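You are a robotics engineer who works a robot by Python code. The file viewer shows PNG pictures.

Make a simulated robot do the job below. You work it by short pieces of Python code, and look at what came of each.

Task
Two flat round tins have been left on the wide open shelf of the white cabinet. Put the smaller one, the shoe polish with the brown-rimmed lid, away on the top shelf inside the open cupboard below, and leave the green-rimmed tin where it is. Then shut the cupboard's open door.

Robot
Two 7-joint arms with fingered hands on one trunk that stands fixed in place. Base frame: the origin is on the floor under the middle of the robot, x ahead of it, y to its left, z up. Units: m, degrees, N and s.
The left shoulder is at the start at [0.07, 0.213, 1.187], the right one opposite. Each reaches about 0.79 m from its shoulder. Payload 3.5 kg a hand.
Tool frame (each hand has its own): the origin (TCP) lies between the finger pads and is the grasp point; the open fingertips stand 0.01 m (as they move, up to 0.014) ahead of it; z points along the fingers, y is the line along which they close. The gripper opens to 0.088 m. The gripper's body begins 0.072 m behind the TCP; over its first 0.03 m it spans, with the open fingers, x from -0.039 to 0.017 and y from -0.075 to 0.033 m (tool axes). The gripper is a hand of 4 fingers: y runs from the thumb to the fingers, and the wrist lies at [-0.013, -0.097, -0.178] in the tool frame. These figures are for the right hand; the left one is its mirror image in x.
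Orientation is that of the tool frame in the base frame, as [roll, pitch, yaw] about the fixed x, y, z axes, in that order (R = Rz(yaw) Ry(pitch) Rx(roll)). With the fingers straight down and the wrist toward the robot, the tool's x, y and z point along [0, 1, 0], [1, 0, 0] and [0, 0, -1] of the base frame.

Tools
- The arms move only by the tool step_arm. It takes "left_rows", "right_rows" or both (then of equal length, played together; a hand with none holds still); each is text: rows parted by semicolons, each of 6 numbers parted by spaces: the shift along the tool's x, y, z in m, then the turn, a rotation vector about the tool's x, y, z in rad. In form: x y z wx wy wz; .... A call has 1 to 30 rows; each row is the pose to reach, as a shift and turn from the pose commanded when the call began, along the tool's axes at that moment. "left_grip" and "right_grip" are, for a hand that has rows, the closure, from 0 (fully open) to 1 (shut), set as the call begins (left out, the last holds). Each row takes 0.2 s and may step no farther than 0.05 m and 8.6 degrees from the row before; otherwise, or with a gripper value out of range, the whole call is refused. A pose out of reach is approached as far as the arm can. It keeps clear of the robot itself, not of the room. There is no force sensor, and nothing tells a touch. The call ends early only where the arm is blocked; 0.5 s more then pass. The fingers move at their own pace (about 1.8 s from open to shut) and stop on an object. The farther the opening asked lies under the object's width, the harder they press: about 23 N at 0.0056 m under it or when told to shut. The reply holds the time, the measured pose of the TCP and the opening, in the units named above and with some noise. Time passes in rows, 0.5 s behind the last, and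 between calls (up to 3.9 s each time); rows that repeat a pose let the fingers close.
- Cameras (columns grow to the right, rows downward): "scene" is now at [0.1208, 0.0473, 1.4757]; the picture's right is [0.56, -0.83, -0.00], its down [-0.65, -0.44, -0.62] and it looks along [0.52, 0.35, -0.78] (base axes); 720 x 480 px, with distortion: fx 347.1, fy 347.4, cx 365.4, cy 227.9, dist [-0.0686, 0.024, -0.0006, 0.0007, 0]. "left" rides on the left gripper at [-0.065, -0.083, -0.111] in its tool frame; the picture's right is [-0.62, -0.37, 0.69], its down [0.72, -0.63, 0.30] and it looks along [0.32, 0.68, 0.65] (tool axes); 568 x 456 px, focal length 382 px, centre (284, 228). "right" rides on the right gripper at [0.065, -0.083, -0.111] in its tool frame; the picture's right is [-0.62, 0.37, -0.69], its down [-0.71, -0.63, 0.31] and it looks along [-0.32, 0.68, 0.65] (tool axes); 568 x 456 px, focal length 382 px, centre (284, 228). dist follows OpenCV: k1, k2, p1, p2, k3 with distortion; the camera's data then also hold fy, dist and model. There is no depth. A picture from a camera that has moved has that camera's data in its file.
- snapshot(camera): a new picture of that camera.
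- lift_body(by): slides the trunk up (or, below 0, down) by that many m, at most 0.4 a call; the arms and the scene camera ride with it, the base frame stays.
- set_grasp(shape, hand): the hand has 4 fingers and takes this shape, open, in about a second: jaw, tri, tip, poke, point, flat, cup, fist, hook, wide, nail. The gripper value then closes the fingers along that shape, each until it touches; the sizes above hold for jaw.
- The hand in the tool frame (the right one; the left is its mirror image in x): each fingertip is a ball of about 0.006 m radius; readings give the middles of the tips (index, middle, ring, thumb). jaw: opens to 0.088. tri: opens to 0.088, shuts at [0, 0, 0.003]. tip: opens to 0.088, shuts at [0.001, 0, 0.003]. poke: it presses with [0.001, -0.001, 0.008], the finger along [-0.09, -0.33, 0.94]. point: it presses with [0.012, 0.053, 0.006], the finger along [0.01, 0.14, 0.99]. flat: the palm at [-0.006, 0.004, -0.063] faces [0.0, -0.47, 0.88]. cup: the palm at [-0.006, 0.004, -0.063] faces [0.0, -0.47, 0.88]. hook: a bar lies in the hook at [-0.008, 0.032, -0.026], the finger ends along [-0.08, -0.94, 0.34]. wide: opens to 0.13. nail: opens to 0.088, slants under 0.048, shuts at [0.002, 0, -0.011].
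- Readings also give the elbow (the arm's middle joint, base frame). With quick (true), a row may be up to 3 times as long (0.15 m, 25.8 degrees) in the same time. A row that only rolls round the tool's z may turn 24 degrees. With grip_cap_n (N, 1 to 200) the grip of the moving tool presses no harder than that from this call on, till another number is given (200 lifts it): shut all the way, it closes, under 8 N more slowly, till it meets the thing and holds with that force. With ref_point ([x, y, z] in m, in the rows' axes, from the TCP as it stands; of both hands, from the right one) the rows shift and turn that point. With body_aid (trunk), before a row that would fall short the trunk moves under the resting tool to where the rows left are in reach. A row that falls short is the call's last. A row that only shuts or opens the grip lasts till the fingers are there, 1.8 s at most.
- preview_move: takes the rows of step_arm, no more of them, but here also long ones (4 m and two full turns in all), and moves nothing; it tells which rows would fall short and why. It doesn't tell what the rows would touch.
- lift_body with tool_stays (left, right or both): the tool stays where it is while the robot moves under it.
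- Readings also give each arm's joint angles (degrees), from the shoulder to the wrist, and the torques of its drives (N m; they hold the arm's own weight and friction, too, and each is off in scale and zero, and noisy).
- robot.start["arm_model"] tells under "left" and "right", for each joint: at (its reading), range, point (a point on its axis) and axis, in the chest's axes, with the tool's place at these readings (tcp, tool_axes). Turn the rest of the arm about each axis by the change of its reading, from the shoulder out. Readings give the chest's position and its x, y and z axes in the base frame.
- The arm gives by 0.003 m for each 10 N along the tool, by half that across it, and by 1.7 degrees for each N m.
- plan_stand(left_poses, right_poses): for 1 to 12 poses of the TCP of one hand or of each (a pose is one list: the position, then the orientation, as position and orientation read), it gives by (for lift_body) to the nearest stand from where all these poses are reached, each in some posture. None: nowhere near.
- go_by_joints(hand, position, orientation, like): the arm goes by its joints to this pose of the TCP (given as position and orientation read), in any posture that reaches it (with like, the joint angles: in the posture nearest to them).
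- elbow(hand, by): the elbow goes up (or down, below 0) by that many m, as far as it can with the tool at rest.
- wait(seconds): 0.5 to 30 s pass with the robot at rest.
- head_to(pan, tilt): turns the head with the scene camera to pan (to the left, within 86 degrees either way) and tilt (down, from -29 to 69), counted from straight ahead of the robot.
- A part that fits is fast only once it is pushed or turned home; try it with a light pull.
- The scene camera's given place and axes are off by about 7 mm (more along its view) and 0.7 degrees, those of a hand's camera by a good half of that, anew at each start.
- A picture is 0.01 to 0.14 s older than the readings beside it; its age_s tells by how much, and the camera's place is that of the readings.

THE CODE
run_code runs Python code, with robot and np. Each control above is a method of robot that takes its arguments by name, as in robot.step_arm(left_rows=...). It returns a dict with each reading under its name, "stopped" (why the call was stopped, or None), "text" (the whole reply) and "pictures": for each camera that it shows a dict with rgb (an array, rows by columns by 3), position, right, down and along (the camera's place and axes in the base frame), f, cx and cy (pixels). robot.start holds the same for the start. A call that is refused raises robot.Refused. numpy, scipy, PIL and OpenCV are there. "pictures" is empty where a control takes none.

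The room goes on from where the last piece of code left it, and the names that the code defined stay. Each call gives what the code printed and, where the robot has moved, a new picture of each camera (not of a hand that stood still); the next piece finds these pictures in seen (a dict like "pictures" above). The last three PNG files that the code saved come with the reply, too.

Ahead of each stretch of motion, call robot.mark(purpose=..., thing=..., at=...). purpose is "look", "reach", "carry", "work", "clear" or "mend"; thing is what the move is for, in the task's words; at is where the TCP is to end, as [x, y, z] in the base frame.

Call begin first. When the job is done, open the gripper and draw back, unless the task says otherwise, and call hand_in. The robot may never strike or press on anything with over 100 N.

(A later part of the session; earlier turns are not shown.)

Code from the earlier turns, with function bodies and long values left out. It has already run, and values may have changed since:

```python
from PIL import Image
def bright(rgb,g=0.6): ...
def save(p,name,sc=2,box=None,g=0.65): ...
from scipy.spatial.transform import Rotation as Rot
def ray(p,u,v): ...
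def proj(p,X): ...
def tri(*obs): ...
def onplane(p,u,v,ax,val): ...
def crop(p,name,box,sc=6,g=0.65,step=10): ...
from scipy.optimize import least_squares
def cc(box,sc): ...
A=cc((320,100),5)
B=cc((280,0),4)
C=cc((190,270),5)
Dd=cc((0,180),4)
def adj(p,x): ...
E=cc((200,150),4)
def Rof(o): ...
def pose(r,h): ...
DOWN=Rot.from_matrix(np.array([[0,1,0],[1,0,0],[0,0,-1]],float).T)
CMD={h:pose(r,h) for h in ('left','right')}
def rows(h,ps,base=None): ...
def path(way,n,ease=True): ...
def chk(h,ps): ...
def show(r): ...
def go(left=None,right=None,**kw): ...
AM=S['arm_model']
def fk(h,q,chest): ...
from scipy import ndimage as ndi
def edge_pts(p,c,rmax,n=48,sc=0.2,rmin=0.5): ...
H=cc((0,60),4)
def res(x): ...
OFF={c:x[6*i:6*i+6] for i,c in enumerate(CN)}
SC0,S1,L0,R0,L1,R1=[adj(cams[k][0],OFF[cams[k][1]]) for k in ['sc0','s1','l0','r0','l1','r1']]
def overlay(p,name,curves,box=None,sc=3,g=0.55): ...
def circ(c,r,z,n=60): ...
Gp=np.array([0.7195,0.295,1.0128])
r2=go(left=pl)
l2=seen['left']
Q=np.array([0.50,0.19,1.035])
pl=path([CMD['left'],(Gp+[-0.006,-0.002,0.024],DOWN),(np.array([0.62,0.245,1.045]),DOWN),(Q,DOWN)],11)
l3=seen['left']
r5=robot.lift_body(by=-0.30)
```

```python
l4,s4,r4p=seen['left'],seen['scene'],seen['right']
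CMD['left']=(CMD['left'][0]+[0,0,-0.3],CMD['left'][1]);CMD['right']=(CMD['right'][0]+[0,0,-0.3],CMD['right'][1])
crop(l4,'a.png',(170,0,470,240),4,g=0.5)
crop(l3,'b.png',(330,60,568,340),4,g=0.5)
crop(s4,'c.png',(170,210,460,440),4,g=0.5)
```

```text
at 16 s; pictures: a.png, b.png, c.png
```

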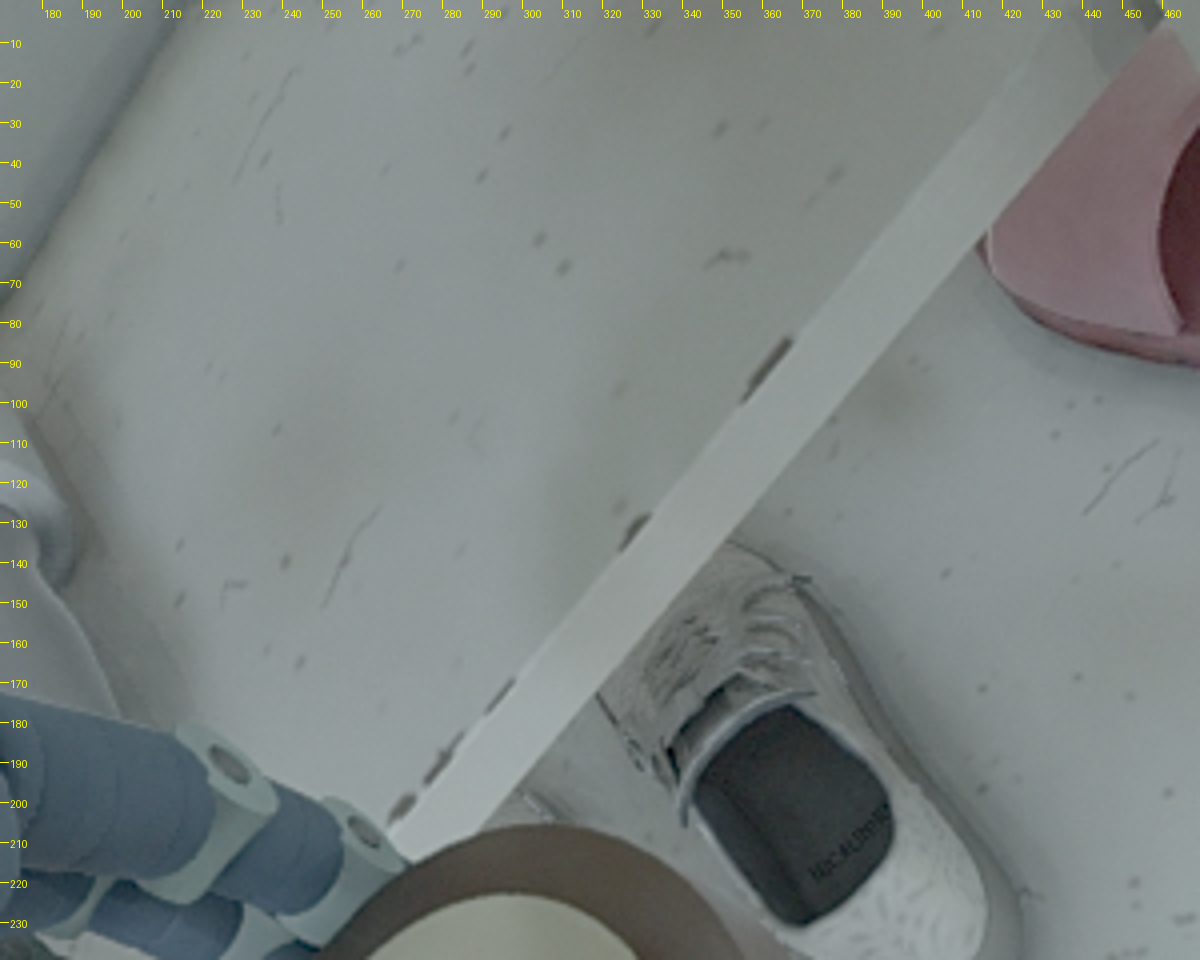

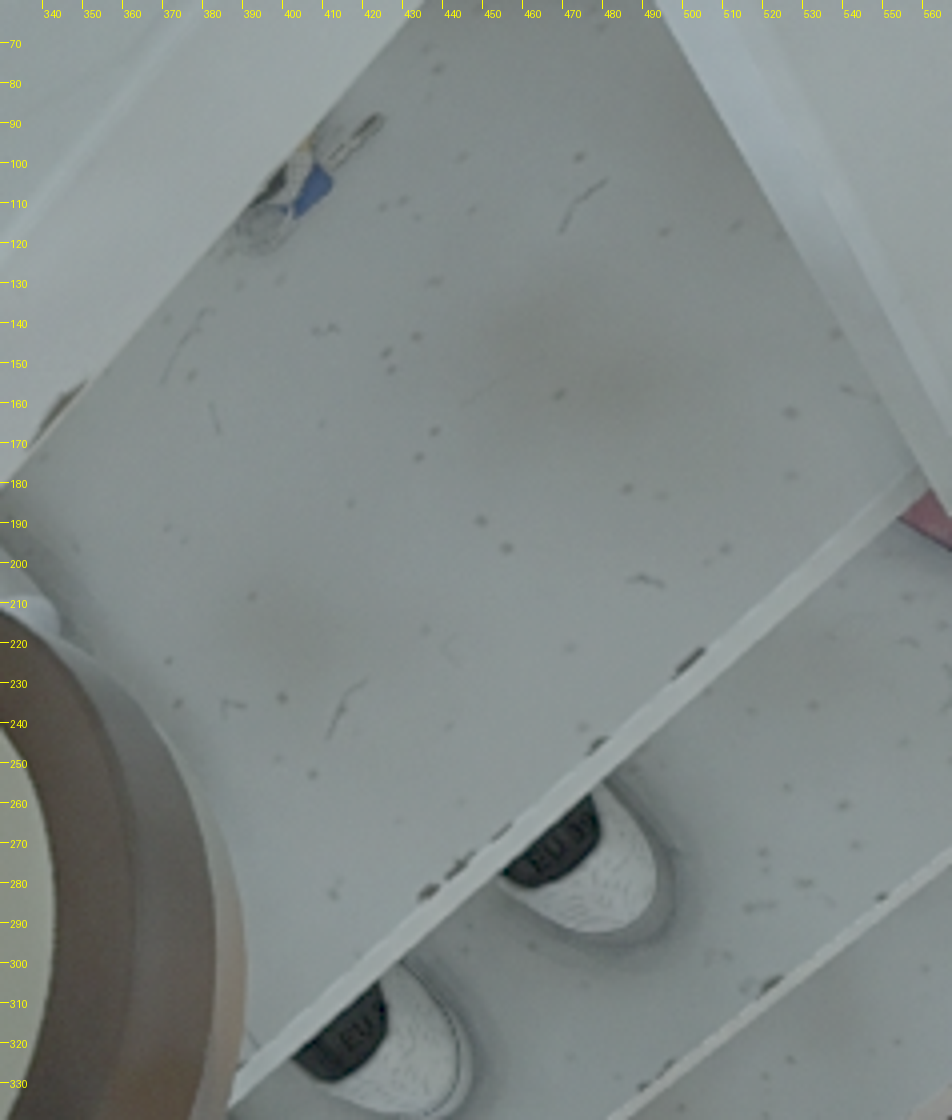

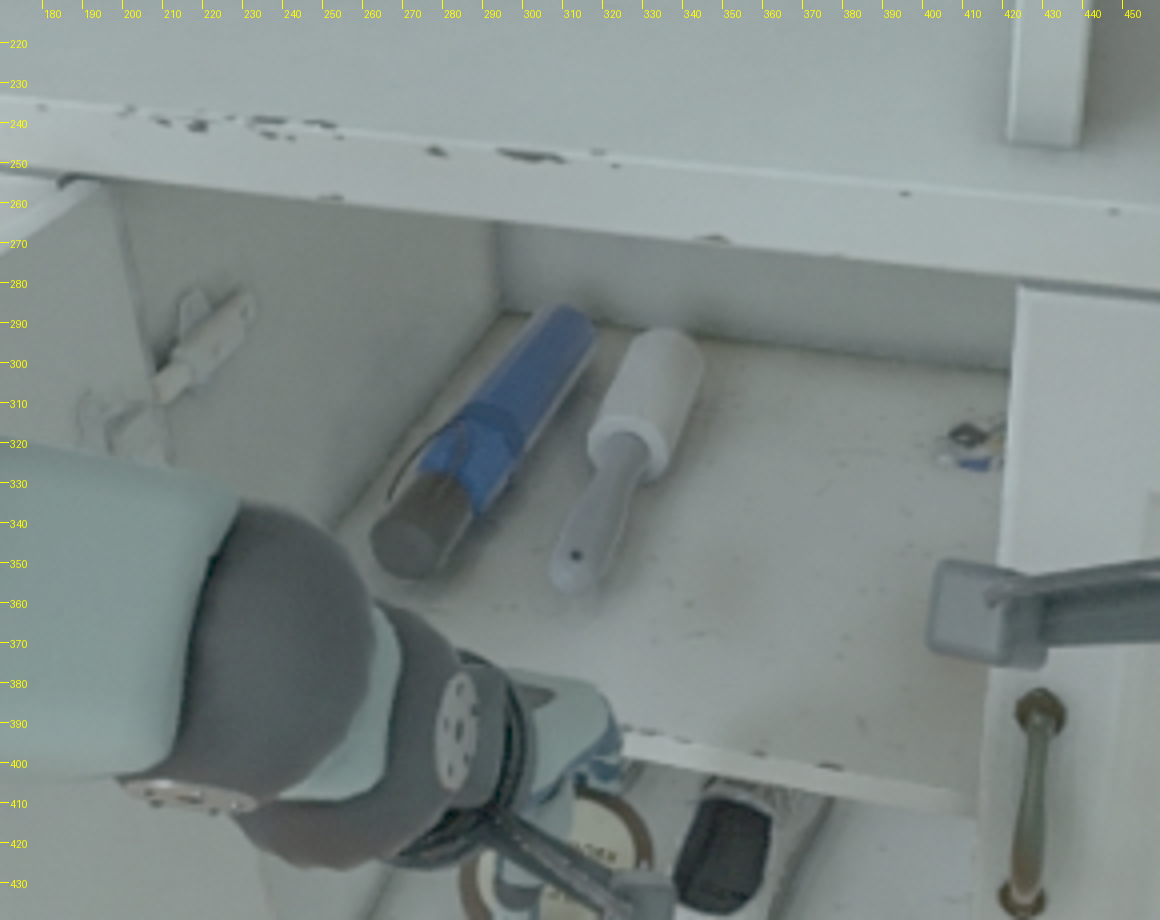

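```python
L3,L4,S4,R4=adj(l3,OFF['left']),adj(l4,OFF['left']),adj(s4,OFF['scene']),adj(r4p,OFF['right'])
a=cc((170,0),4);b=cc((330,60),4);c=cc((170,210),4)
prs=[((539,239),(481,521),(835,298)),((563,268),(507,548),(1065,340)),((505,133),(434,431),None),((482,177),(418,457),None),((720,128),(628,489),None),((286,562),(282,698),(847,500)),((300,663),(313,774),None),((180,601),(178,704),None),((767,369),(690,661),None),((636,530),(598,745),None),((401,807),(429,891),None)]
for p,q,w in prs:
    print(tri((L4,*a(*p)),(L3,*b(*q))),tri((l4,*a(*p)),(l3,*b(*q)))[0])
print('hole',tri((S4,*c(576,555)),(L0,*B(732,589)),(SC0,*A(516,663))))
print('chip',tri((S4,*c(830,767)),(L4,*a(767,369)),(SC0,*A(697,927))))
print('counter chips',tri((S4,*c(905,193)),(R1,*H(381,292)),(SC0,*A(916,587))),tri((S4,*c(435,151)),(L0,*B(588,260)),(SC0,*A(478,396))))
print('under edge',onplane(S4,*c(715,243),0,.598),'door top',onplane(S4,*c(1018,288),0,.605))
print('roller',onplane(S4,*c(668,450),2,.695),onplane(S4,*c(704,360),2,.695),onplane(S4,*c(600,570),2,.695),'keys',onplane(S4,*c(940,455),2,.67))
```

```text
(array([0.7183, 0.1172, 0.6664]), [0.0007, 0.0007]) [0.7175 0.1183 0.6677]
(array([0.704 , 0.1185, 0.6665]), [0.0006, 0.0006]) [0.7031 0.1196 0.6678]
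(array([0.758 , 0.1044, 0.666 ]), [0.0008, 0.0008]) [0.7572 0.1055 0.6673]
(array([0.7554, 0.1145, 0.6656]), [0.0007, 0.0007]) [0.7545 0.1156 0.6669]
(array([0.6885, 0.0818, 0.6672]), [0.0006, 0.0006]) [0.6878 0.0829 0.6685]
(array([0.7248, 0.2063, 0.6652]), [0.0009, 0.0009]) [0.7238 0.2074 0.6665]
(array([0.6941, 0.2161, 0.6655]), [0.0007, 0.0007]) [0.693  0.217  0.6668]
(array([0.7553, 0.237 , 0.665 ]), [0.001, 0.001]) [0.7542 0.238  0.6663]
(array([0.634, 0.11 , 0.666]), [0.0001, 0.0001]) [0.6332 0.111  0.6674]
(array([0.6336, 0.1448, 0.6659]), [0.0007, 0.0007]) [0.6327 0.1458 0.6673]
(array([0.6351, 0.2127, 0.6658]), [0.0008, 0.0008]) [0.634  0.2136 0.6672]
hole (array([0.7097, 0.2643, 0.7011]), [0.0004, 0.0, 0.0004])
chip (array([0.6347, 0.1093, 0.6649]), [0.0005, 0.0007, 0.0002])
counter chips (array([0.5967, 0.0783, 0.9966]), [0.0004, 0.0005, 0.0004]) (array([0.5982, 0.262 , 0.993 ]), [0.0007, 0.0008, 0.0004])
under edge [0.598  0.1499 0.9671] door top [0.605  0.0367 0.9579]
roller [0.8174 0.2446 0.695 ] [0.9167 0.2495 0.695 ] [0.7083 0.25   0.695 ] keys [0.8813 0.085  0.67  ]
at 16 s; pictures: none, as the robot has not moved
```

```python
Pl=np.array([0.725,0.16,0.6805])
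pl=path([CMD['left'],(np.array([0.62,0.168,0.712]),DOWN),(np.array([0.712,0.16,0.700]),DOWN),(Pl+[0,0,0.008],DOWN)],11)+[(Pl+[0,0,0.003],DOWN),(Pl,DOWN)]
pv=robot.preview_move(left_rows=rows('left',pl))['text'];print(chk('left',pl),pv)
if 'every row is in reach' in pv:
    robot.mark(purpose="carry",thing="shoe polish tin with the brown-rimmed lid",at=Pl.tolist())
    r6=go(left=pl)
```

```text
(np.float64(0.028339667813402573), np.float64(0.0)) every row is in reach
left fingertips at the last pose, as now bent (base frame): [[0.766, 0.155, 0.677], [0.767, 0.169, 0.677], [0.761, 0.183, 0.68], [0.683, 0.16, 0.677]]
stopped None
clock 19.3
left_position [0.7267, 0.1597, 0.6797]
left_orientation [179.7, 0.0, 90.0]
left_opening 0.0721
left_fingertips [[-0.0044, 0.041, 0.003], [0.0092, 0.0417, 0.0038], [0.0221, 0.0364, -0.0001], [-0.0007, -0.0426, 0.0035]]
left_joint angles [109.7, 3.1, 25.9, 47.4, 25.5, -21.1, -21.1]
left_joint torques [17.89, 1.16, 1.28, -5.18, -0.51, 0.38, -0.05]
left_elbow [0.3565, 0.2155, 0.9643]
right_position [0.4595, -0.0414, 0.8994]
right_elbow [0.1839, -0.244, 1.1594]
chest position [0.0023, 0.0008, 0.887]
at 19 s; pictures: scene, left
```

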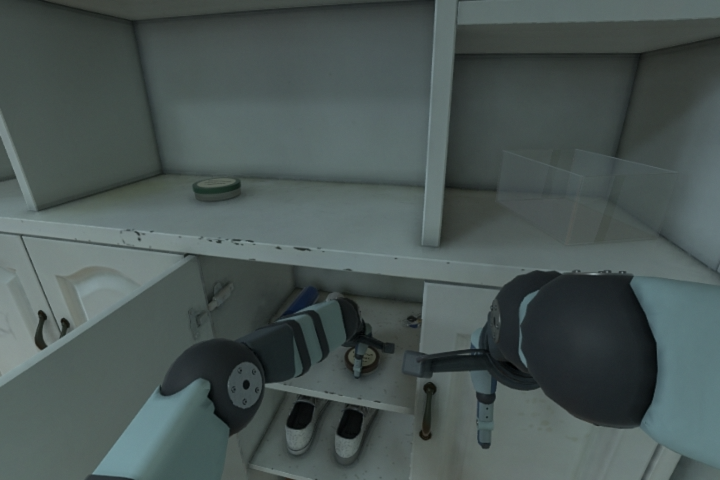

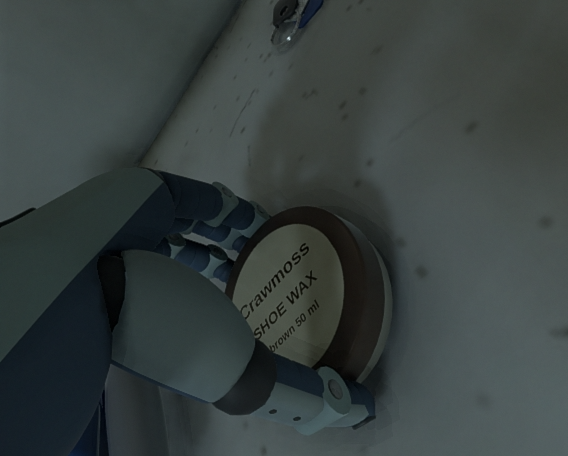

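```python
l5=seen['left'];L5=adj(l5,OFF['left']);L2=adj(l2,OFF['left'])
def dark(p,u,v,w=5):
    g=ndi.gaussian_filter(p['rgb'].astype(float).mean(2),1.0);u,v=int(round(u)),int(round(v))
    s=g[v-w:v+w+1,u-w:u+w+1];m=np.clip(np.median(s)-s-0.4*(np.median(s)-s.min()),0,None)
    yy,xx=np.mgrid[v-w:v+w+1,u-w:u+w+1];return (m*xx).sum()/m.sum(),(m*yy).sum()/m.sum()
for p,q,_ in prs[:5]:
    X=tri((L4,*a(*p)),(L3,*b(*q)))[0];uv=proj(L5,X)[0];uv2=dark(l5,*uv,w=8)
    print(uv,np.round(uv2,1),tri((L5,*uv2),(L4,*a(*p)),(L3,*b(*q))))
print(L5['position'],L2['position'])
im=np.hstack([bright(l2['rgb'],.5)[180:450,220:440],bright(l5['rgb'],.45)[180:450,220:440]])
Image.fromarray(im).resize((im.shape[1]*3,im.shape[0]*3),Image.BICUBIC).save('a.png')
```

```text
[399.0897 249.0657] [391.9 251.1] (array([0.7182, 0.1179, 0.6673]), [0.0017, 0.0016, 0.0003])
[420.1152 279.4528] [421.1 273. ] (array([0.7059, 0.118 , 0.6648]), [0.001, 0.0005, 0.0013])
[368.1142 166.9753] [367.9 163.8] (array([0.759 , 0.104 , 0.6655]), [0.0008, 0.0005, 0.0012])
[355.5948 188.2969] [356.8 183.5] (array([0.757 , 0.1139, 0.6646]), [0.0012, 0.0002, 0.0014])
[547.1448 231.2834] [545.3 224.3] (array([0.6902, 0.0813, 0.6658]), [0.0009, 0.0003, 0.0012])
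[0.6421 0.0921 0.7899] [0.6376 0.2292 1.1224]
at 19 s; pictures: a.png
```

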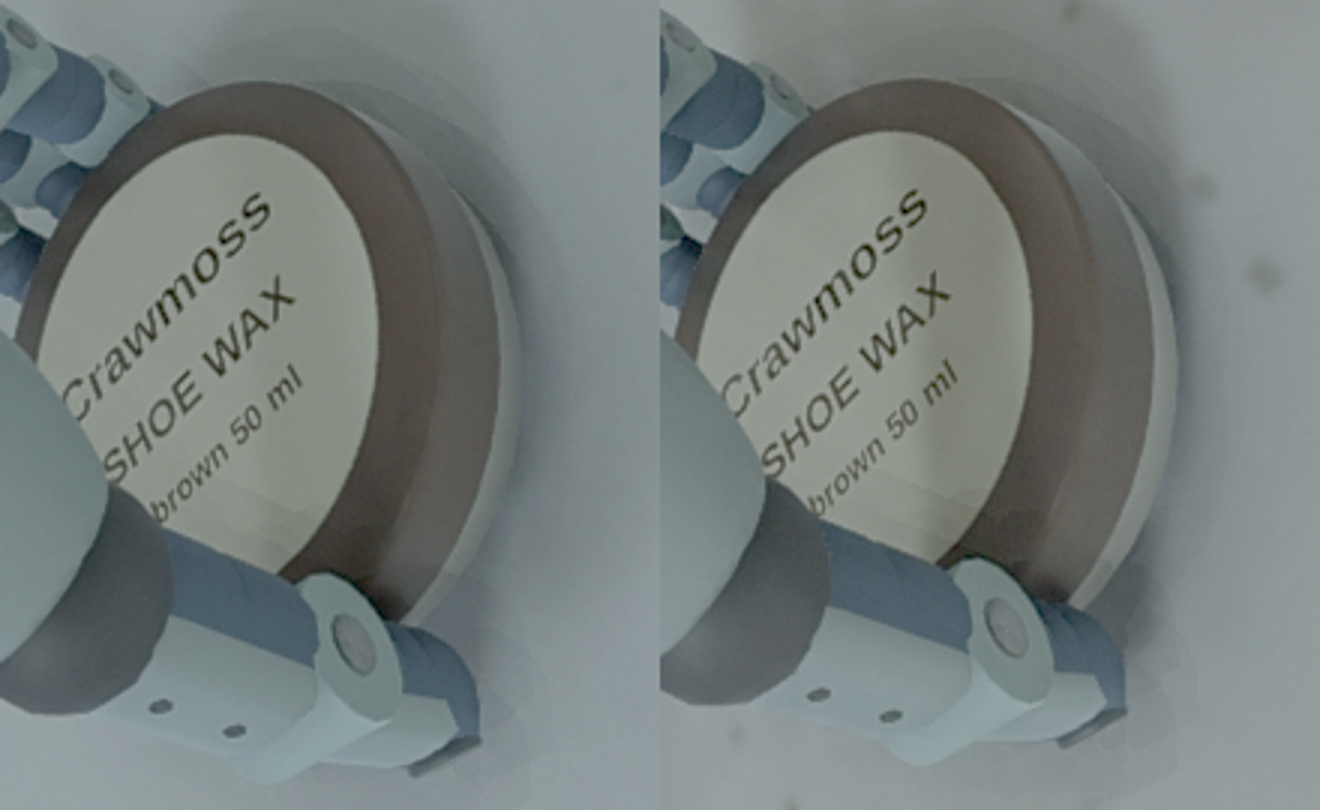

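```python
W=np.array([0.48,0.235,0.755])
robot.mark(purpose="clear",thing="shoe polish tin with the brown-rimmed lid",at=W.tolist())
r7=go(left=[(Pl,DOWN)],left_grip=0.0)
if r7['left_opening']>0.085:
    pl=path([CMD['left'],(Pl+[-0.001,0,0.020],DOWN),(Pl+[-0.03,0.002,0.031],DOWN),(np.array([0.62,0.175,0.715]),DOWN),(W,DOWN)],12)
    print(chk('left',pl),[p[0].round(3).tolist() for p in pl])
    pv=robot.preview_move(left_rows=rows('left',pl))['text'];print(pv)
    if 'every row is in reach' in pv: r8=go(left=pl)
```

```text
stopped None
clock 24.5
left_position [0.7266, 0.1597, 0.6799]
left_orientation [179.7, 0.0, 90.0]
left_opening 0.0831
left_fingertips [[-0.0048, 0.0499, 0.0025], [0.0092, 0.05, 0.0032], [0.0223, 0.0499, 0.0001], [-0.0004, -0.0496, 0.0011]]
left_joint angles [109.7, 3.1, 25.9, 47.4, 25.5, -21.1, -21.1]
left_joint torques [17.99, 0.78, 1.42, -4.8, -0.39, 0.36, -0.03]
left_elbow [0.3565, 0.2155, 0.9643]
right_position [0.4594, -0.0414, 0.8994]
right_elbow [0.1839, -0.244, 1.1594]
chest position [0.0022, 0.0008, 0.887]
at 25 s; pictures: scene, left
```

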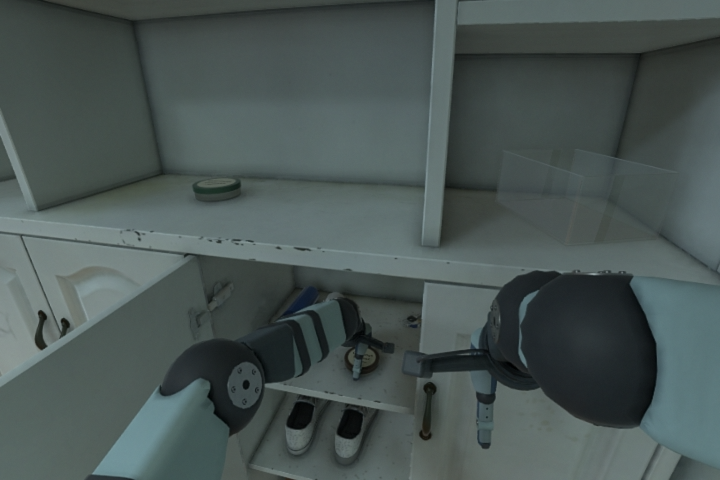

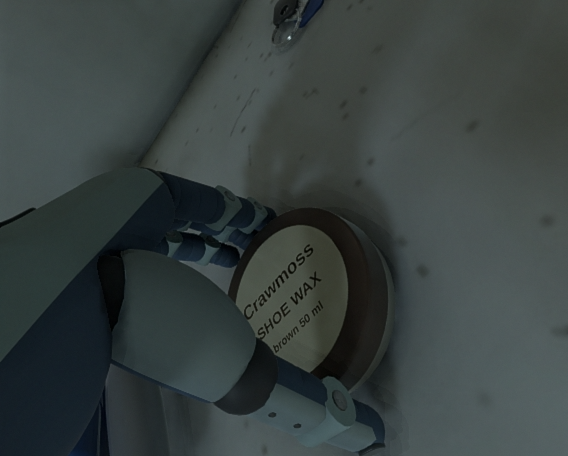

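```python
pl=path([CMD['left'],(Pl+[0,0,0.020],DOWN),(Pl+[-0.025,0.002,0.031],DOWN),(np.array([0.62,0.175,0.715]),DOWN),(W,DOWN)],12)
print(chk('left',pl),[p[0].round(3).tolist() for p in pl])
pv=robot.preview_move(left_rows=rows('left',pl))['text'];print(pv)
robot.mark(purpose="clear",thing="shoe polish tin with the brown-rimmed lid",at=W.tolist())
if 'every row is in reach' in pv: r8=go(left=pl)
```

```text
(np.float64(0.030416764879699514), np.float64(0.0)) [[0.725, 0.16, 0.695], [0.718, 0.161, 0.707], [0.693, 0.163, 0.712], [0.666, 0.166, 0.713], [0.636, 0.172, 0.714], [0.606, 0.178, 0.716], [0.578, 0.187, 0.721], [0.551, 0.198, 0.728], [0.527, 0.209, 0.735], [0.507, 0.219, 0.743], [0.491, 0.228, 0.75], [0.48, 0.235, 0.755]]
every row is in reach
left fingertips at the last pose, as now bent (base frame): [[0.53, 0.231, 0.752], [0.53, 0.245, 0.751], [0.53, 0.259, 0.754], [0.43, 0.236, 0.753]]
stopped None
clock 27.5
left_position [0.4801, 0.2354, 0.7546]
left_orientation [179.7, 0.0, 90.0]
left_opening 0.0831
left_fingertips [[-0.0048, 0.0499, 0.0025], [0.0092, 0.05, 0.0032], [0.0223, 0.0499, 0.0001], [-0.0004, -0.0496, 0.0011]]
left_joint angles [156.9, 35.2, 23.1, 126.1, 37.3, 4.7, -16.2]
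left_joint torques [9.59, -3.96, 3.7, -3.27, -0.24, 0.31, 0.04]
left_elbow [0.193, 0.3722, 1.1028]
right_position [0.4598, -0.0403, 0.8988]
right_elbow [0.1842, -0.2424, 1.1566]
chest position [0.002, 0.0002, 0.8869]
at 28 s; pictures: scene, left
```

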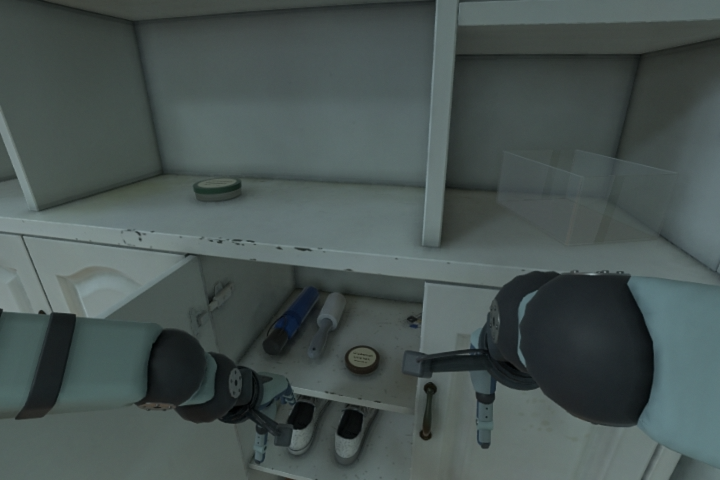

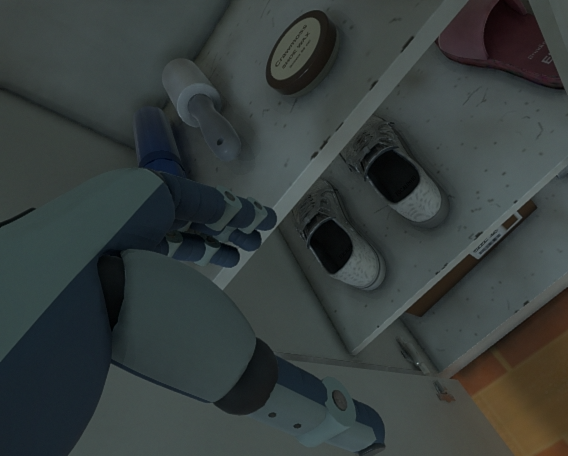

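```python
s6,l6=seen['scene'],seen['left'];S6,L6=adj(s6,OFF['scene']),adj(l6,OFF['left'])
print('tin now',tri((S6,362.5,356.5),(L6,296.5,48.5)))
print('door TL',tri((S4,*c(1018,288)),(R1,*H(476,489)),(SC0,*A(1003,697)),(S1,*C(1118,777))))
print('panel corner',tri((R4,316,122),(R0,*Dd(428,692)),(R1,*H(495,740)),(SC0,*A(1061,884)),(S1,*C(1248,958)),(S4,*c(1148,490))))
print('handle base',tri((R4,185,160),(R0,*Dd(190,668)),(R1,*H(270,771)),(SC0,*A(894,986)),(S4,*c(1040,712))))
for z in (.955,.958): print('door top',onplane(S6,198,255,2,z),onplane(S6,120,305,2,z),onplane(SC0,*E(104,524),2,z),onplane(L0,*B(650,1358),2,z),onplane(L0,*B(548,1358),2,z))
def ik(h,p,R,q0,chest,w=0.02):
    rg=np.array(AM[h]['range'])
    def f(q):
        pts,t,Rm=fk(h,q,chest)
        return np.r_[(t-p)*100,Rot.from_matrix(Rm@R.as_matrix().T).as_rotvec()*20,(q-q0)*w*0.1,(((q-rg.mean(1))/(rg[:,1]-rg[:,0])*2)**4)*0.02]
    s=least_squares(f,np.clip(q0,rg[:,0]+.1,rg[:,1]-.1),bounds=(rg[:,0],rg[:,1]));return s.x,np.linalg.norm(s.fun[:6])
HG=np.array([0.612,0.436])
def ori(tilt,yaw=0): return Rot.from_euler('z',yaw,degrees=True)*Rot.from_euler('y',-tilt,degrees=True)*DOWN
def doorpose(phi,rad,off,z,tilt,yaw=0):
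    f=np.radians(phi);u=np.array([-np.sin(f),-np.cos(f)]);n=np.array([-np.cos(f),np.sin(f)])
    return np.r_[HG+u*rad+n*off,z],ori(tilt,yaw)
for dz in (0.25,0.3):
    ch=np.array([0.003,0,0.887+dz]);q=np.array(r8['left_joint angles'])
    print('lift',dz)
    for P_ in [(W+[0,0,dz],DOWN),(np.array([0.40,0.37,1.0]),DOWN),(np.array([0.34,0.47,1.0]),DOWN)]+[doorpose(ph,0.28,0.03,0.92,t) for ph,t in ((92,0),(75,3),(60,10),(45,20),(30,30),(15,38),(0,40))]:
        q,e=ik('left',*P_,q,ch);print(P_[0],q.round(0),round(e,3),fk('left',q,ch)[0][3])
```

```text
tin now (array([0.7292, 0.1591, 0.682 ]), [0.0005, 0.0005])
door TL (array([0.6011, 0.0354, 0.9601]), [0.0011, 0.0008, 0.0018, 0.0012])
panel corner (array([ 0.5985, -0.0184,  0.8796]), [0.0008, 0.0015, 0.0013, 0.0017, 0.0014, 0.0005])
handle base (array([0.5968, 0.0137, 0.7607]), [0.0005, 0.0011, 0.0011, 0.0006, 0.0003])
door top [0.6135 0.4268 0.955 ] [0.4551 0.4323 0.955 ] [0.2295 0.4229 0.955 ] [0.4158 0.4223 0.955 ] [0.4287 0.4395 0.955 ]
door top [0.6083 0.4223 0.958 ] [0.4517 0.4277 0.958 ] [0.2289 0.4207 0.958 ] [0.4148 0.4215 0.958 ] [0.4276 0.4385 0.958 ]
lift 0.25
[0.48  0.235 1.005] [156.  35.  23. 125.  37.   4. -17.] 0.0 [0.1935 0.3731 1.3529]
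[0.4  0.37 1.  ] [169.  90.  39. 129.  83.   6. -51.] 0.003 [0.0956 0.5066 1.1503]
[0.34 0.47 1.  ] [170.  86.  31. 103.  84.  -3. -76.] 7.397 [0.1005 0.5048 1.168 ]
[0.3332 0.4758 0.92  ] [138. 118.  70. 120.  84.  10. -88.] 0.001 [0.0005 0.4844 1.044 ]
[0.3338 0.3925 0.92  ] [137. 118.  67. 140.  81.  15. -69.] 0.001 [0.0003 0.4852 1.0468]
[0.3545 0.322  0.92  ] [147. 113.  48. 144.  73.  24. -61.] 2.192 [0.0353 0.4921 1.0478]
[0.3928 0.2592 0.92  ] [170. 101.   5. 144.  47.  45. -64.] 3.335 [0.0888 0.5014 1.0779]
[0.446  0.2085 0.92  ] [ 170.  147.   -9.  144.   -3.   64. -149.] 0.612 [0.0547 0.3685 0.8861]
[0.5106 0.1733 0.92  ] [ 170.  147.  -16.  135.  -14.   42. -156.] 4.256 [0.0536 0.3657 0.8844]
[0.582 0.156 0.92 ] [ 170.  147.  -14.  128.  -10.   28. -152.] 9.802 [0.054  0.3666 0.8849]
lift 0.3
[0.48  0.235 1.055] [156.  35.  23. 125.  37.   4. -17.] 0.0 [0.1935 0.3731 1.4029]
[0.4  0.37 1.  ] [157.  95.  41. 130.  77.  14. -55.] 0.003 [0.0869 0.5071 1.1715]
[0.34 0.47 1.  ] [132. 113.  77. 121.  84.   6. -82.] 0.001 [0.0078 0.4943 1.123 ]
[0.3332 0.4758 0.92  ] [130. 121.  64. 119.  70.  13. -94.] 0.0 [-0.0208  0.478   1.0937]
[0.3338 0.3925 0.92  ] [130. 122.  58. 137.  67.  23. -80.] 0.001 [-0.0231  0.4757  1.0896]
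[0.3545 0.322  0.92  ] [138. 119.  40. 144.  57.  37. -76.] 0.743 [0.0015 0.4788 1.0784]
[0.3928 0.2592 0.92  ] [ 156.  133.   13.  144.   37.   54. -104.] 1.131 [0.015  0.4304 0.9947]
[0.446  0.2085 0.92  ] [ 167.  147.  -20.  139.  -25.   55. -166.] 0.011 [0.0377 0.3641 0.935 ]
[0.5106 0.1733 0.92  ] [ 170.  147.  -22.  129.  -20.   36. -159.] 3.422 [0.0524 0.3633 0.933 ]
[0.582 0.156 0.92 ] [ 170.  147.  -17.  122.  -13.   24. -152.] 9.2 [0.0534 0.3651 0.934 ]
at 28 s; pictures: none, as the robot has not moved
```

```python
HG=np.array([0.609,0.434])
def cand(dz,rad0,rad1,tiltE,yawM,z=0.92):
    ps=[(np.array([0.455,0.33,0.995]),ori(0,0)),(np.r_[HG[0]-rad0+.005,0.46,0.99],ori(0,yawM*.5)),(np.r_[HG[0]-rad0,0.485,z+.02],ori(0,yawM*.7))]
    for ph in (90,80,70,60,50,40,30,20,10,0):
        s=1-ph/90;ps.append(doorpose(ph,rad0+(rad1-rad0)*s,0.03-0.012*s,z,tiltE*s**1.5,yawM*min(1,0.8+s)*(1-s**2)))
    return [(p-[0,0,dz],R) for p,R in ps]
for dz in (0.25,0.32,0.38):
  for rad0,rad1 in ((0.2,0.24),(0.25,0.28)):
    for yawM in (0,-25):
        t=robot.preview_move(left_rows=rows('left',cand(dz,rad0,rad1,35,yawM)))['text']
        print(dz,rad0,rad1,yawM,t.split('left fingertips')[0][:400].replace('\n',' | '))
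```

```text
0.25 0.2 0.24 0 every row is in reach | 
0.25 0.2 0.24 -25 every row is in reach | 
0.25 0.25 0.28 0 left hand would fall short: row 7, 8, 9, 10 (row 7: joint 4 at its end (1 is at the shoulder); short by 0.017 m and 1.0 degrees; another posture of the arm reaches the last pose; with body_aid the robot looks for a place from which the rows are in reach) | 
0.25 0.25 0.28 -25 every row is in reach | 
0.32 0.2 0.24 0 every row is in reach | 
0.32 0.2 0.24 -25 every row is in reach | 
0.32 0.25 0.28 0 every row is in reach | 
0.32 0.25 0.28 -25 every row is in reach | 
0.38 0.2 0.24 0 every row is in reach | 
0.38 0.2 0.24 -25 every row is in reach | 
0.38 0.25 0.28 0 every row is in reach | 
0.38 0.25 0.28 -25 every row is in reach |
at 28 s; pictures: scene
```

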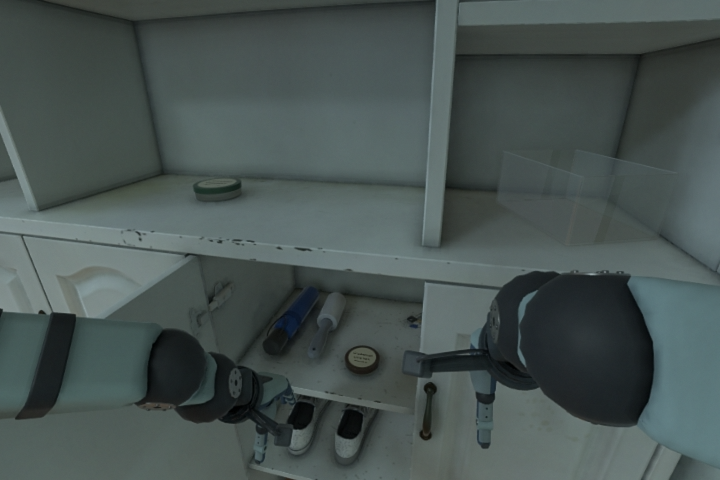

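```python
robot.mark(purpose="reach",thing="the cupboard's open door",at=(W+[0,0,0.30]).tolist())
r9=robot.lift_body(by=0.30);show(r9)
for h in CMD: CMD[h]=(CMD[h][0]+[0,0,0.3],CMD[h][1])
```

```text
stopped None
clock 31.7
left_position [0.4808, 0.2368, 1.0529]
left_orientation [179.7, 0.0, 90.0]
left_opening 0.0831
left_fingertips [[-0.0048, 0.0499, 0.0025], [0.0092, 0.05, 0.0032], [0.0223, 0.0499, 0.0001], [-0.0004, -0.0496, 0.0011]]
left_joint angles [156.9, 35.6, 23.5, 126.2, 37.8, 4.6, -16.3]
left_joint torques [9.6, -3.16, 3.5, -2.98, -0.26, 0.3, 0.0]
left_elbow [0.195, 0.3747, 1.4007]
right_position [0.4595, -0.0403, 1.1987]
right_elbow [0.1847, -0.2417, 1.4576]
chest position [0.0038, 0.0012, 1.1854]
at 32 s; pictures: scene, right, left
```

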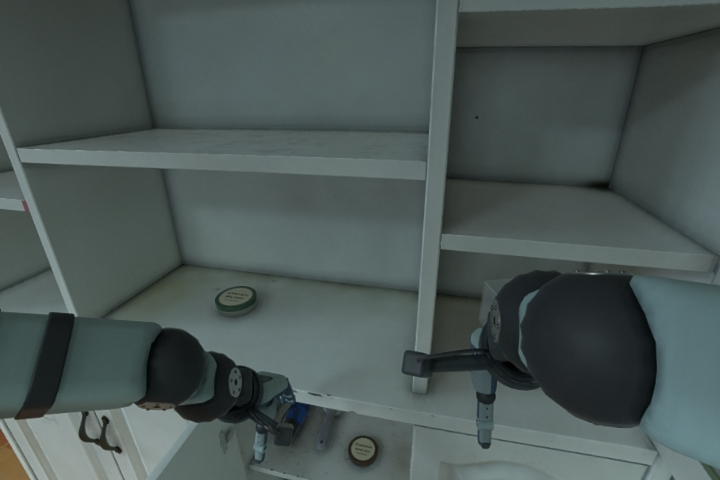

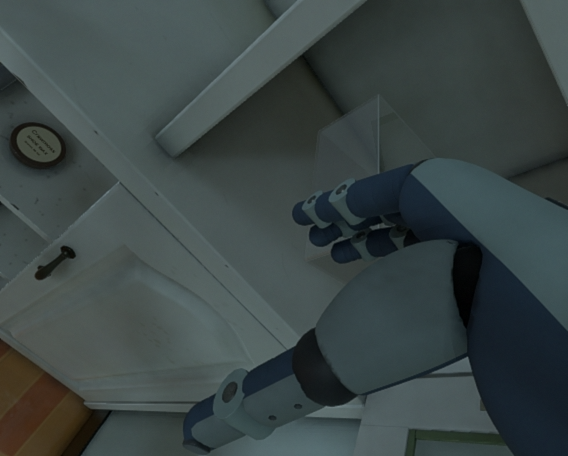

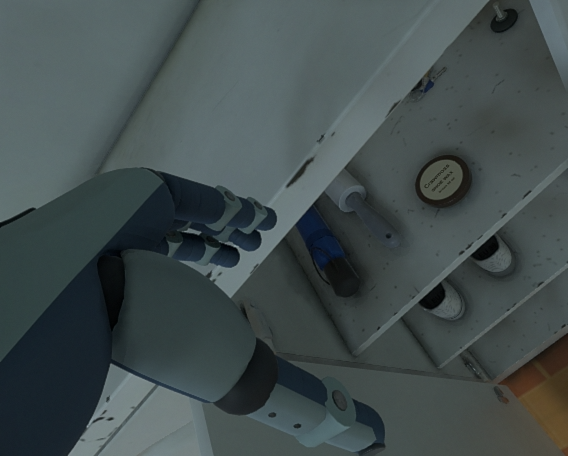

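```python
l7=seen['left'];r7p=seen['right']
D0=np.array([0.385,0.488,0.925])
pl=path([CMD['left'],(np.array([0.425,0.38,1.022]),ori(0,-8)),(np.array([0.393,0.468,0.997]),ori(0,-15)),(np.array([0.386,0.487,0.965]),ori(0,-18)),(D0,ori(0,-20))],12)
print(chk('left',pl),[p[0].round(3).tolist() for p in pl])
def sweep(ph):
    s=1-ph/90
    return doorpose(ph,0.224+0.03*s,0.032-0.010*s,0.925-0.005*s,38*s**1.5,-20*(1-s**2))
sw=[sweep(ph) for ph in np.linspace(88,0,12)]
pv=robot.preview_move(left_rows=rows('left',pl+sw))['text'];print(pv)
for ph in np.linspace(90,0,10):
    p,R=sweep(ph);f=np.radians(ph);n=np.array([-np.cos(f),np.sin(f)])
    cam=p+R.apply([-0.065,-0.083,-0.111]);wr=p+R.apply([0.013,-0.097,-0.178]);kn=p+R.apply([-0.005,0.035,-0.04])
    print(ph,p,'cam n,z',round((cam[:2]-HG)@n,3),cam[2].round(3),'wrist',wr,'knuckle',kn)
if 'every row is in reach' in pv:
    robot.mark(purpose="reach",thing="the cupboard's open door",at=D0.tolist())
    r10=go(left=pl,left_grip=0.92)
```

```text
(np.float64(0.03892090855548852), np.float64(2.6166433430991316)) [[0.474, 0.249, 1.052], [0.467, 0.269, 1.048], [0.457, 0.294, 1.043], [0.446, 0.323, 1.036], [0.435, 0.354, 1.028], [0.422, 0.388, 1.02], [0.409, 0.423, 1.013], [0.398, 0.455, 1.004], [0.39, 0.477, 0.988], [0.386, 0.487, 0.962], [0.385, 0.488, 0.941], [0.385, 0.488, 0.925]]
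every row is in reach
left fingertips at the last pose, as now bent (base frame): [[0.628, 0.175, 0.948], [0.629, 0.189, 0.948], [0.627, 0.203, 0.95], [0.549, 0.18, 0.887]]
90.0 [0.385 0.466 0.925] cam n,z -0.001 1.036 wrist [0.2983 0.5114 1.103 ] knuckle [0.4162 0.4493 0.965 ]
80.0 [0.3798 0.4249 0.9244] cam n,z 0.017 1.033 wrist [0.2888 0.4714 1.1   ] knuckle [0.4101 0.4087 0.9653]
70.0 [0.3821 0.3831 0.9239] cam n,z 0.036 1.029 wrist [0.2831 0.4309 1.0947] knuckle [0.4108 0.3679 0.9662]
60.0 [0.392  0.3418 0.9233] cam n,z 0.056 1.023 wrist [0.2828 0.3905 1.0875] knuckle [0.4187 0.328  0.9675]
50.0 [0.4095 0.3026 0.9228] cam n,z 0.077 1.015 wrist [0.2882 0.351  1.0784] knuckle [0.4336 0.2904 0.9688]
40.0 [0.434  0.2666 0.9222] cam n,z 0.096 1.007 wrist [0.2996 0.3131 1.0672] knuckle [0.455  0.2563 0.9702]
30.0 [0.4651 0.2354 0.9217] cam n,z 0.115 0.996 wrist [0.3168 0.2777 1.0539] knuckle [0.4824 0.2269 0.9715]
20.0 [0.5016 0.2099 0.9211] cam n,z 0.131 0.984 wrist [0.3397 0.2455 1.0384] knuckle [0.5147 0.203  0.9724]
10.0 [0.5427 0.1912 0.9206] cam n,z 0.145 0.971 wrist [0.3678 0.217  1.0206] knuckle [0.5509 0.1855 0.973 ]
0.0 [0.587 0.18  0.92 ] cam n,z 0.156 0.956 wrist [0.401  0.193  1.0005] knuckle [0.59   0.175  0.9731]
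stopped None
clock 35.3
left_position [0.3857, 0.4872, 0.9232]
left_orientation [180.0, 0.0, 69.9]
left_opening 0.0085
left_fingertips [[-0.0053, 0.009, 0.003], [0.0087, 0.01, 0.0028], [0.0226, 0.0096, -0.0009], [-0.0005, -0.0101, 0.0026]]
left_joint angles [134.8, 106.5, 53.5, 100.9, 64.8, -4.1, -112.9]
left_joint torques [4.32, -9.25, 5.5, 1.31, -0.93, -0.14, 0.01]
left_elbow [0.0417, 0.5025, 1.1327]
right_position [0.4599, -0.04, 1.1991]
right_elbow [0.1864, -0.2466, 1.4585]
chest position [0.0022, 0.0022, 1.1878]
at 35 s; pictures: scene, left
```

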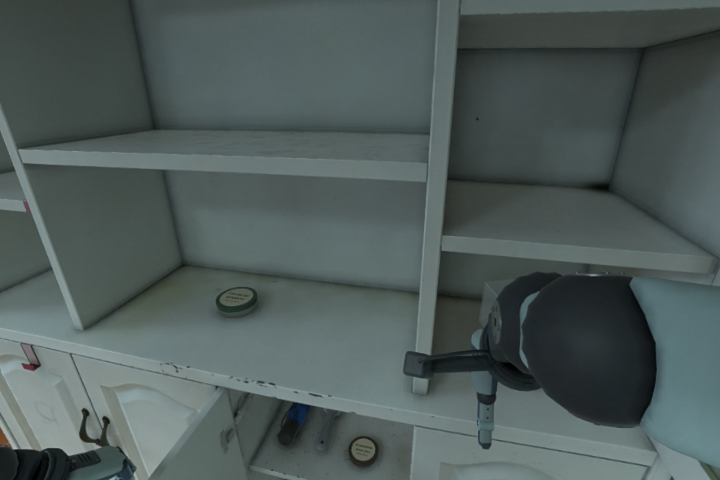

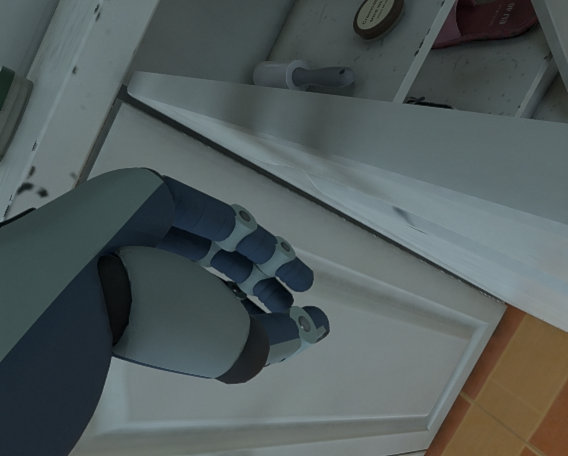

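```python
l8=seen['left'];L8=adj(l8,OFF['left']);pT,RT=pose(r10,'left')
prof=[]
for uv in [(296,277),(313,275),(290,243),(252,212),(215,187),(160,170),(110,172)]:
    o,d=ray(L8,*uv);o=RT.inv().apply(o-pT);d=RT.inv().apply(d);X=o+d*(-0.005-o[0])/d[0];prof.append(X);print(uv,X)
R7=adj(r7p,OFF['right'])
print('arch',[onplane(R7,*uv,0,.6) for uv in [(124,245),(160,278),(200,300),(215,318)]])
print('door top',onplane(L8,135,72,2,.958),onplane(L8,127,90,2,.958),onplane(L8,567,122,2,.958),onplane(L8,567,222,2,.958))
def sweep(ph):
    s=1-ph/90
    return doorpose(ph,0.224+0.05*s,0.032-0.010*s,0.925-0.003*s,48*s**1.6,-20*(1-s**2))
p,R=sweep(0);print(p,p+R.apply(np.array(prof)))
t=np.arange(1,20)/19;e=0.35*t+0.65*(0.5-0.5*np.cos(np.pi*t));phs=93-(93-5)*e
sw=[sweep(min(ph,90)) if ph<=90 else (sweep(90)[0]+[0,np.radians(ph-90)*.224,0],sweep(90)[1]) for ph in phs]
print(phs.round(1),chk('left',sw))
print(robot.preview_move(left_rows=rows('left',sw+[sweep(0),sweep(-1)]))['text'])
```

```text
(296, 277) [-0.005   0.0067 -0.0048]
(313, 275) [-0.005   0.0121  0.0091]
(290, 243) [-0.005   0.0312  0.0055]
(252, 212) [-0.005   0.0451 -0.0117]
(215, 187) [-0.005   0.0533 -0.0296]
(160, 170) [-0.005   0.0464 -0.0569]
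(110, 172) [-0.005   0.0302 -0.0766]
arch [array([ 0.6   , -0.0195,  0.8758]), array([ 0.6   , -0.0776,  0.8771]), array([ 0.6   , -0.1263,  0.9056]), array([ 0.6   , -0.1591,  0.899 ])]
door top [0.6147 0.4208 0.958 ] [0.6138 0.4359 0.958 ] [0.3178 0.4187 0.958 ] [0.3098 0.4364 0.958 ]
[0.587 0.16  0.922] [[0.5879 0.155  0.9301]
 [0.6018 0.155  0.9249]
 [0.6119 0.155  0.9415]
 [0.6085 0.155  0.9633]
 [0.6007 0.155  0.9814]
 [0.5758 0.155  0.9945]
 [0.5503 0.155  0.9957]]
[91.  88.2 84.7 80.5 75.7 70.3 64.5 58.5 52.2 45.8 39.5 33.5 27.7 22.3 17.5 13.3  9.8  7.   5. ] (np.float64(0.028839594392686827), np.float64(4.1986792223994875))
every row is in reach
left fingertips at the last pose, as now bent (base frame): [[0.6, 0.154, 0.926], [0.601, 0.168, 0.927], [0.599, 0.182, 0.929], [0.587, 0.159, 0.912]]
at 35 s; pictures: scene
```

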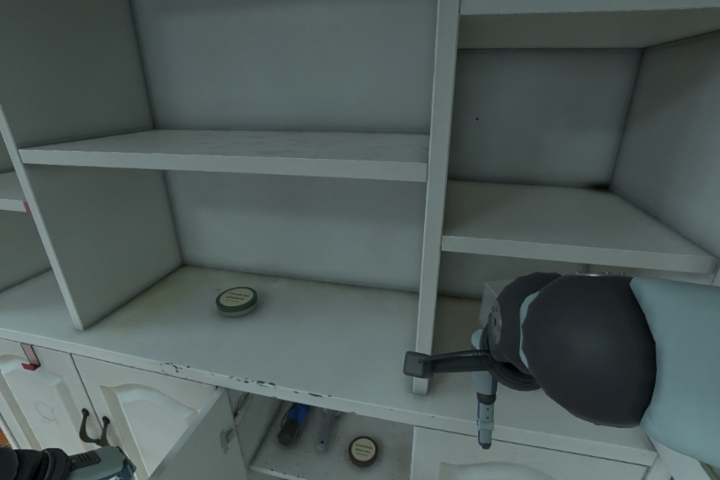

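```python
for uv in [(283,247),(246,215)]:
    o,d=ray(L8,*uv);o=RT.inv().apply(o-pT);d=RT.inv().apply(d);print(o+d*(-0.012-o[0])/d[0])
def sweep(ph):
    s=1-ph/90
    return doorpose(ph,0.224+0.05*s,0.032-0.008*s,0.925-0.032*s,48*s**1.6,-20*(1-s**2))
t=np.arange(1,21)/20;e=0.3*t+0.7*(0.5-0.5*np.cos(np.pi*t));phs=94-(94-5)*e
sw=[sweep(ph) if ph<=90 else (sweep(90)[0]+[0,np.radians(ph-90)*.224,0],sweep(90)[1]) for ph in phs]
pv=robot.preview_move(left_rows=rows('left',sw+[sweep(0),sweep(-1)]))['text'];print(chk('left',sw),pv)
if 'every row is in reach' in pv:
    robot.mark(purpose="work",thing="the cupboard's open door",at=sw[-1][0].tolist())
    r11=go(left=sw)
```

```text
[-0.012   0.0128 -0.015 ]
[-0.012   0.0256 -0.0283]
(np.float64(0.02827611048510221), np.float64(4.088365148195055)) every row is in reach
left fingertips at the last pose, as now bent (base frame): [[0.598, 0.154, 0.896], [0.599, 0.168, 0.897], [0.597, 0.182, 0.899], [0.585, 0.159, 0.883]]
stopped None
clock 41.5
left_position [0.5613, 0.1667, 0.8935]
left_orientation [136.3, -0.3, 87.9]
left_opening 0.0075
left_fingertips [[-0.0045, 0.0091, 0.0048], [0.0087, 0.01, 0.0028], [0.0226, 0.0096, -0.0009], [-0.0005, -0.0101, 0.0026]]
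left_joint angles [68.6, 41.5, 53.3, 106.8, -71.6, 52.8, -126.5]
left_joint torques [10.97, 1.37, 4.0, 2.05, -1.14, -0.51, -0.05]
left_elbow [0.2844, 0.391, 1.0841]
right_position [0.46, -0.0403, 1.1991]
right_elbow [0.1838, -0.2426, 1.457]
chest position [0.0023, -0.0001, 1.1873]
at 41 s; pictures: scene, left
```

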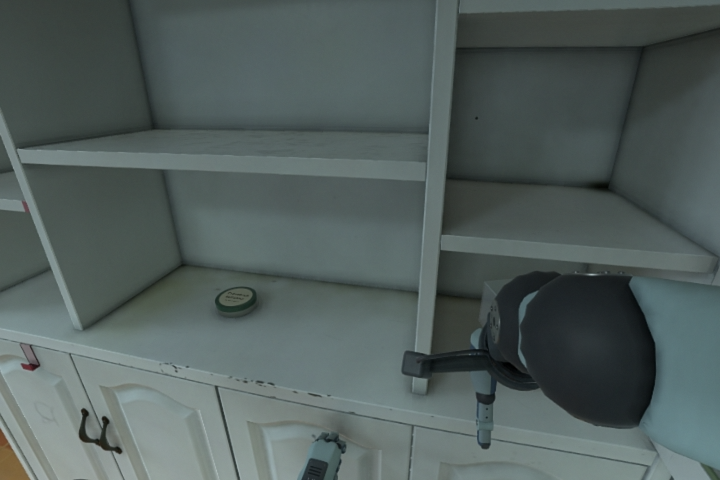

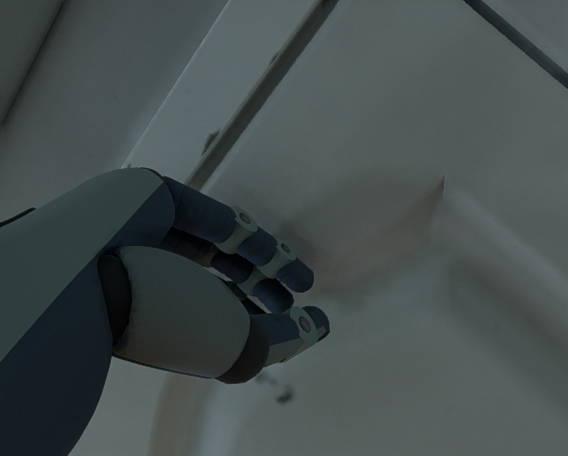

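```python
r9p=robot.snapshot(camera='right')['pictures']['right'];s9=robot.snapshot(camera='scene')['pictures']['scene'];l9=robot.snapshot(camera='left')['pictures']['left']
crop(r9p,'a.png',(0,60,260,340),4,g=0.5)
crop(s9,'b.png',(200,360,500,480),4,g=0.6)
save(l9,'c.png',2,g=0.5)
```

```text
at 41 s; pictures: a.png, b.png, c.png
```

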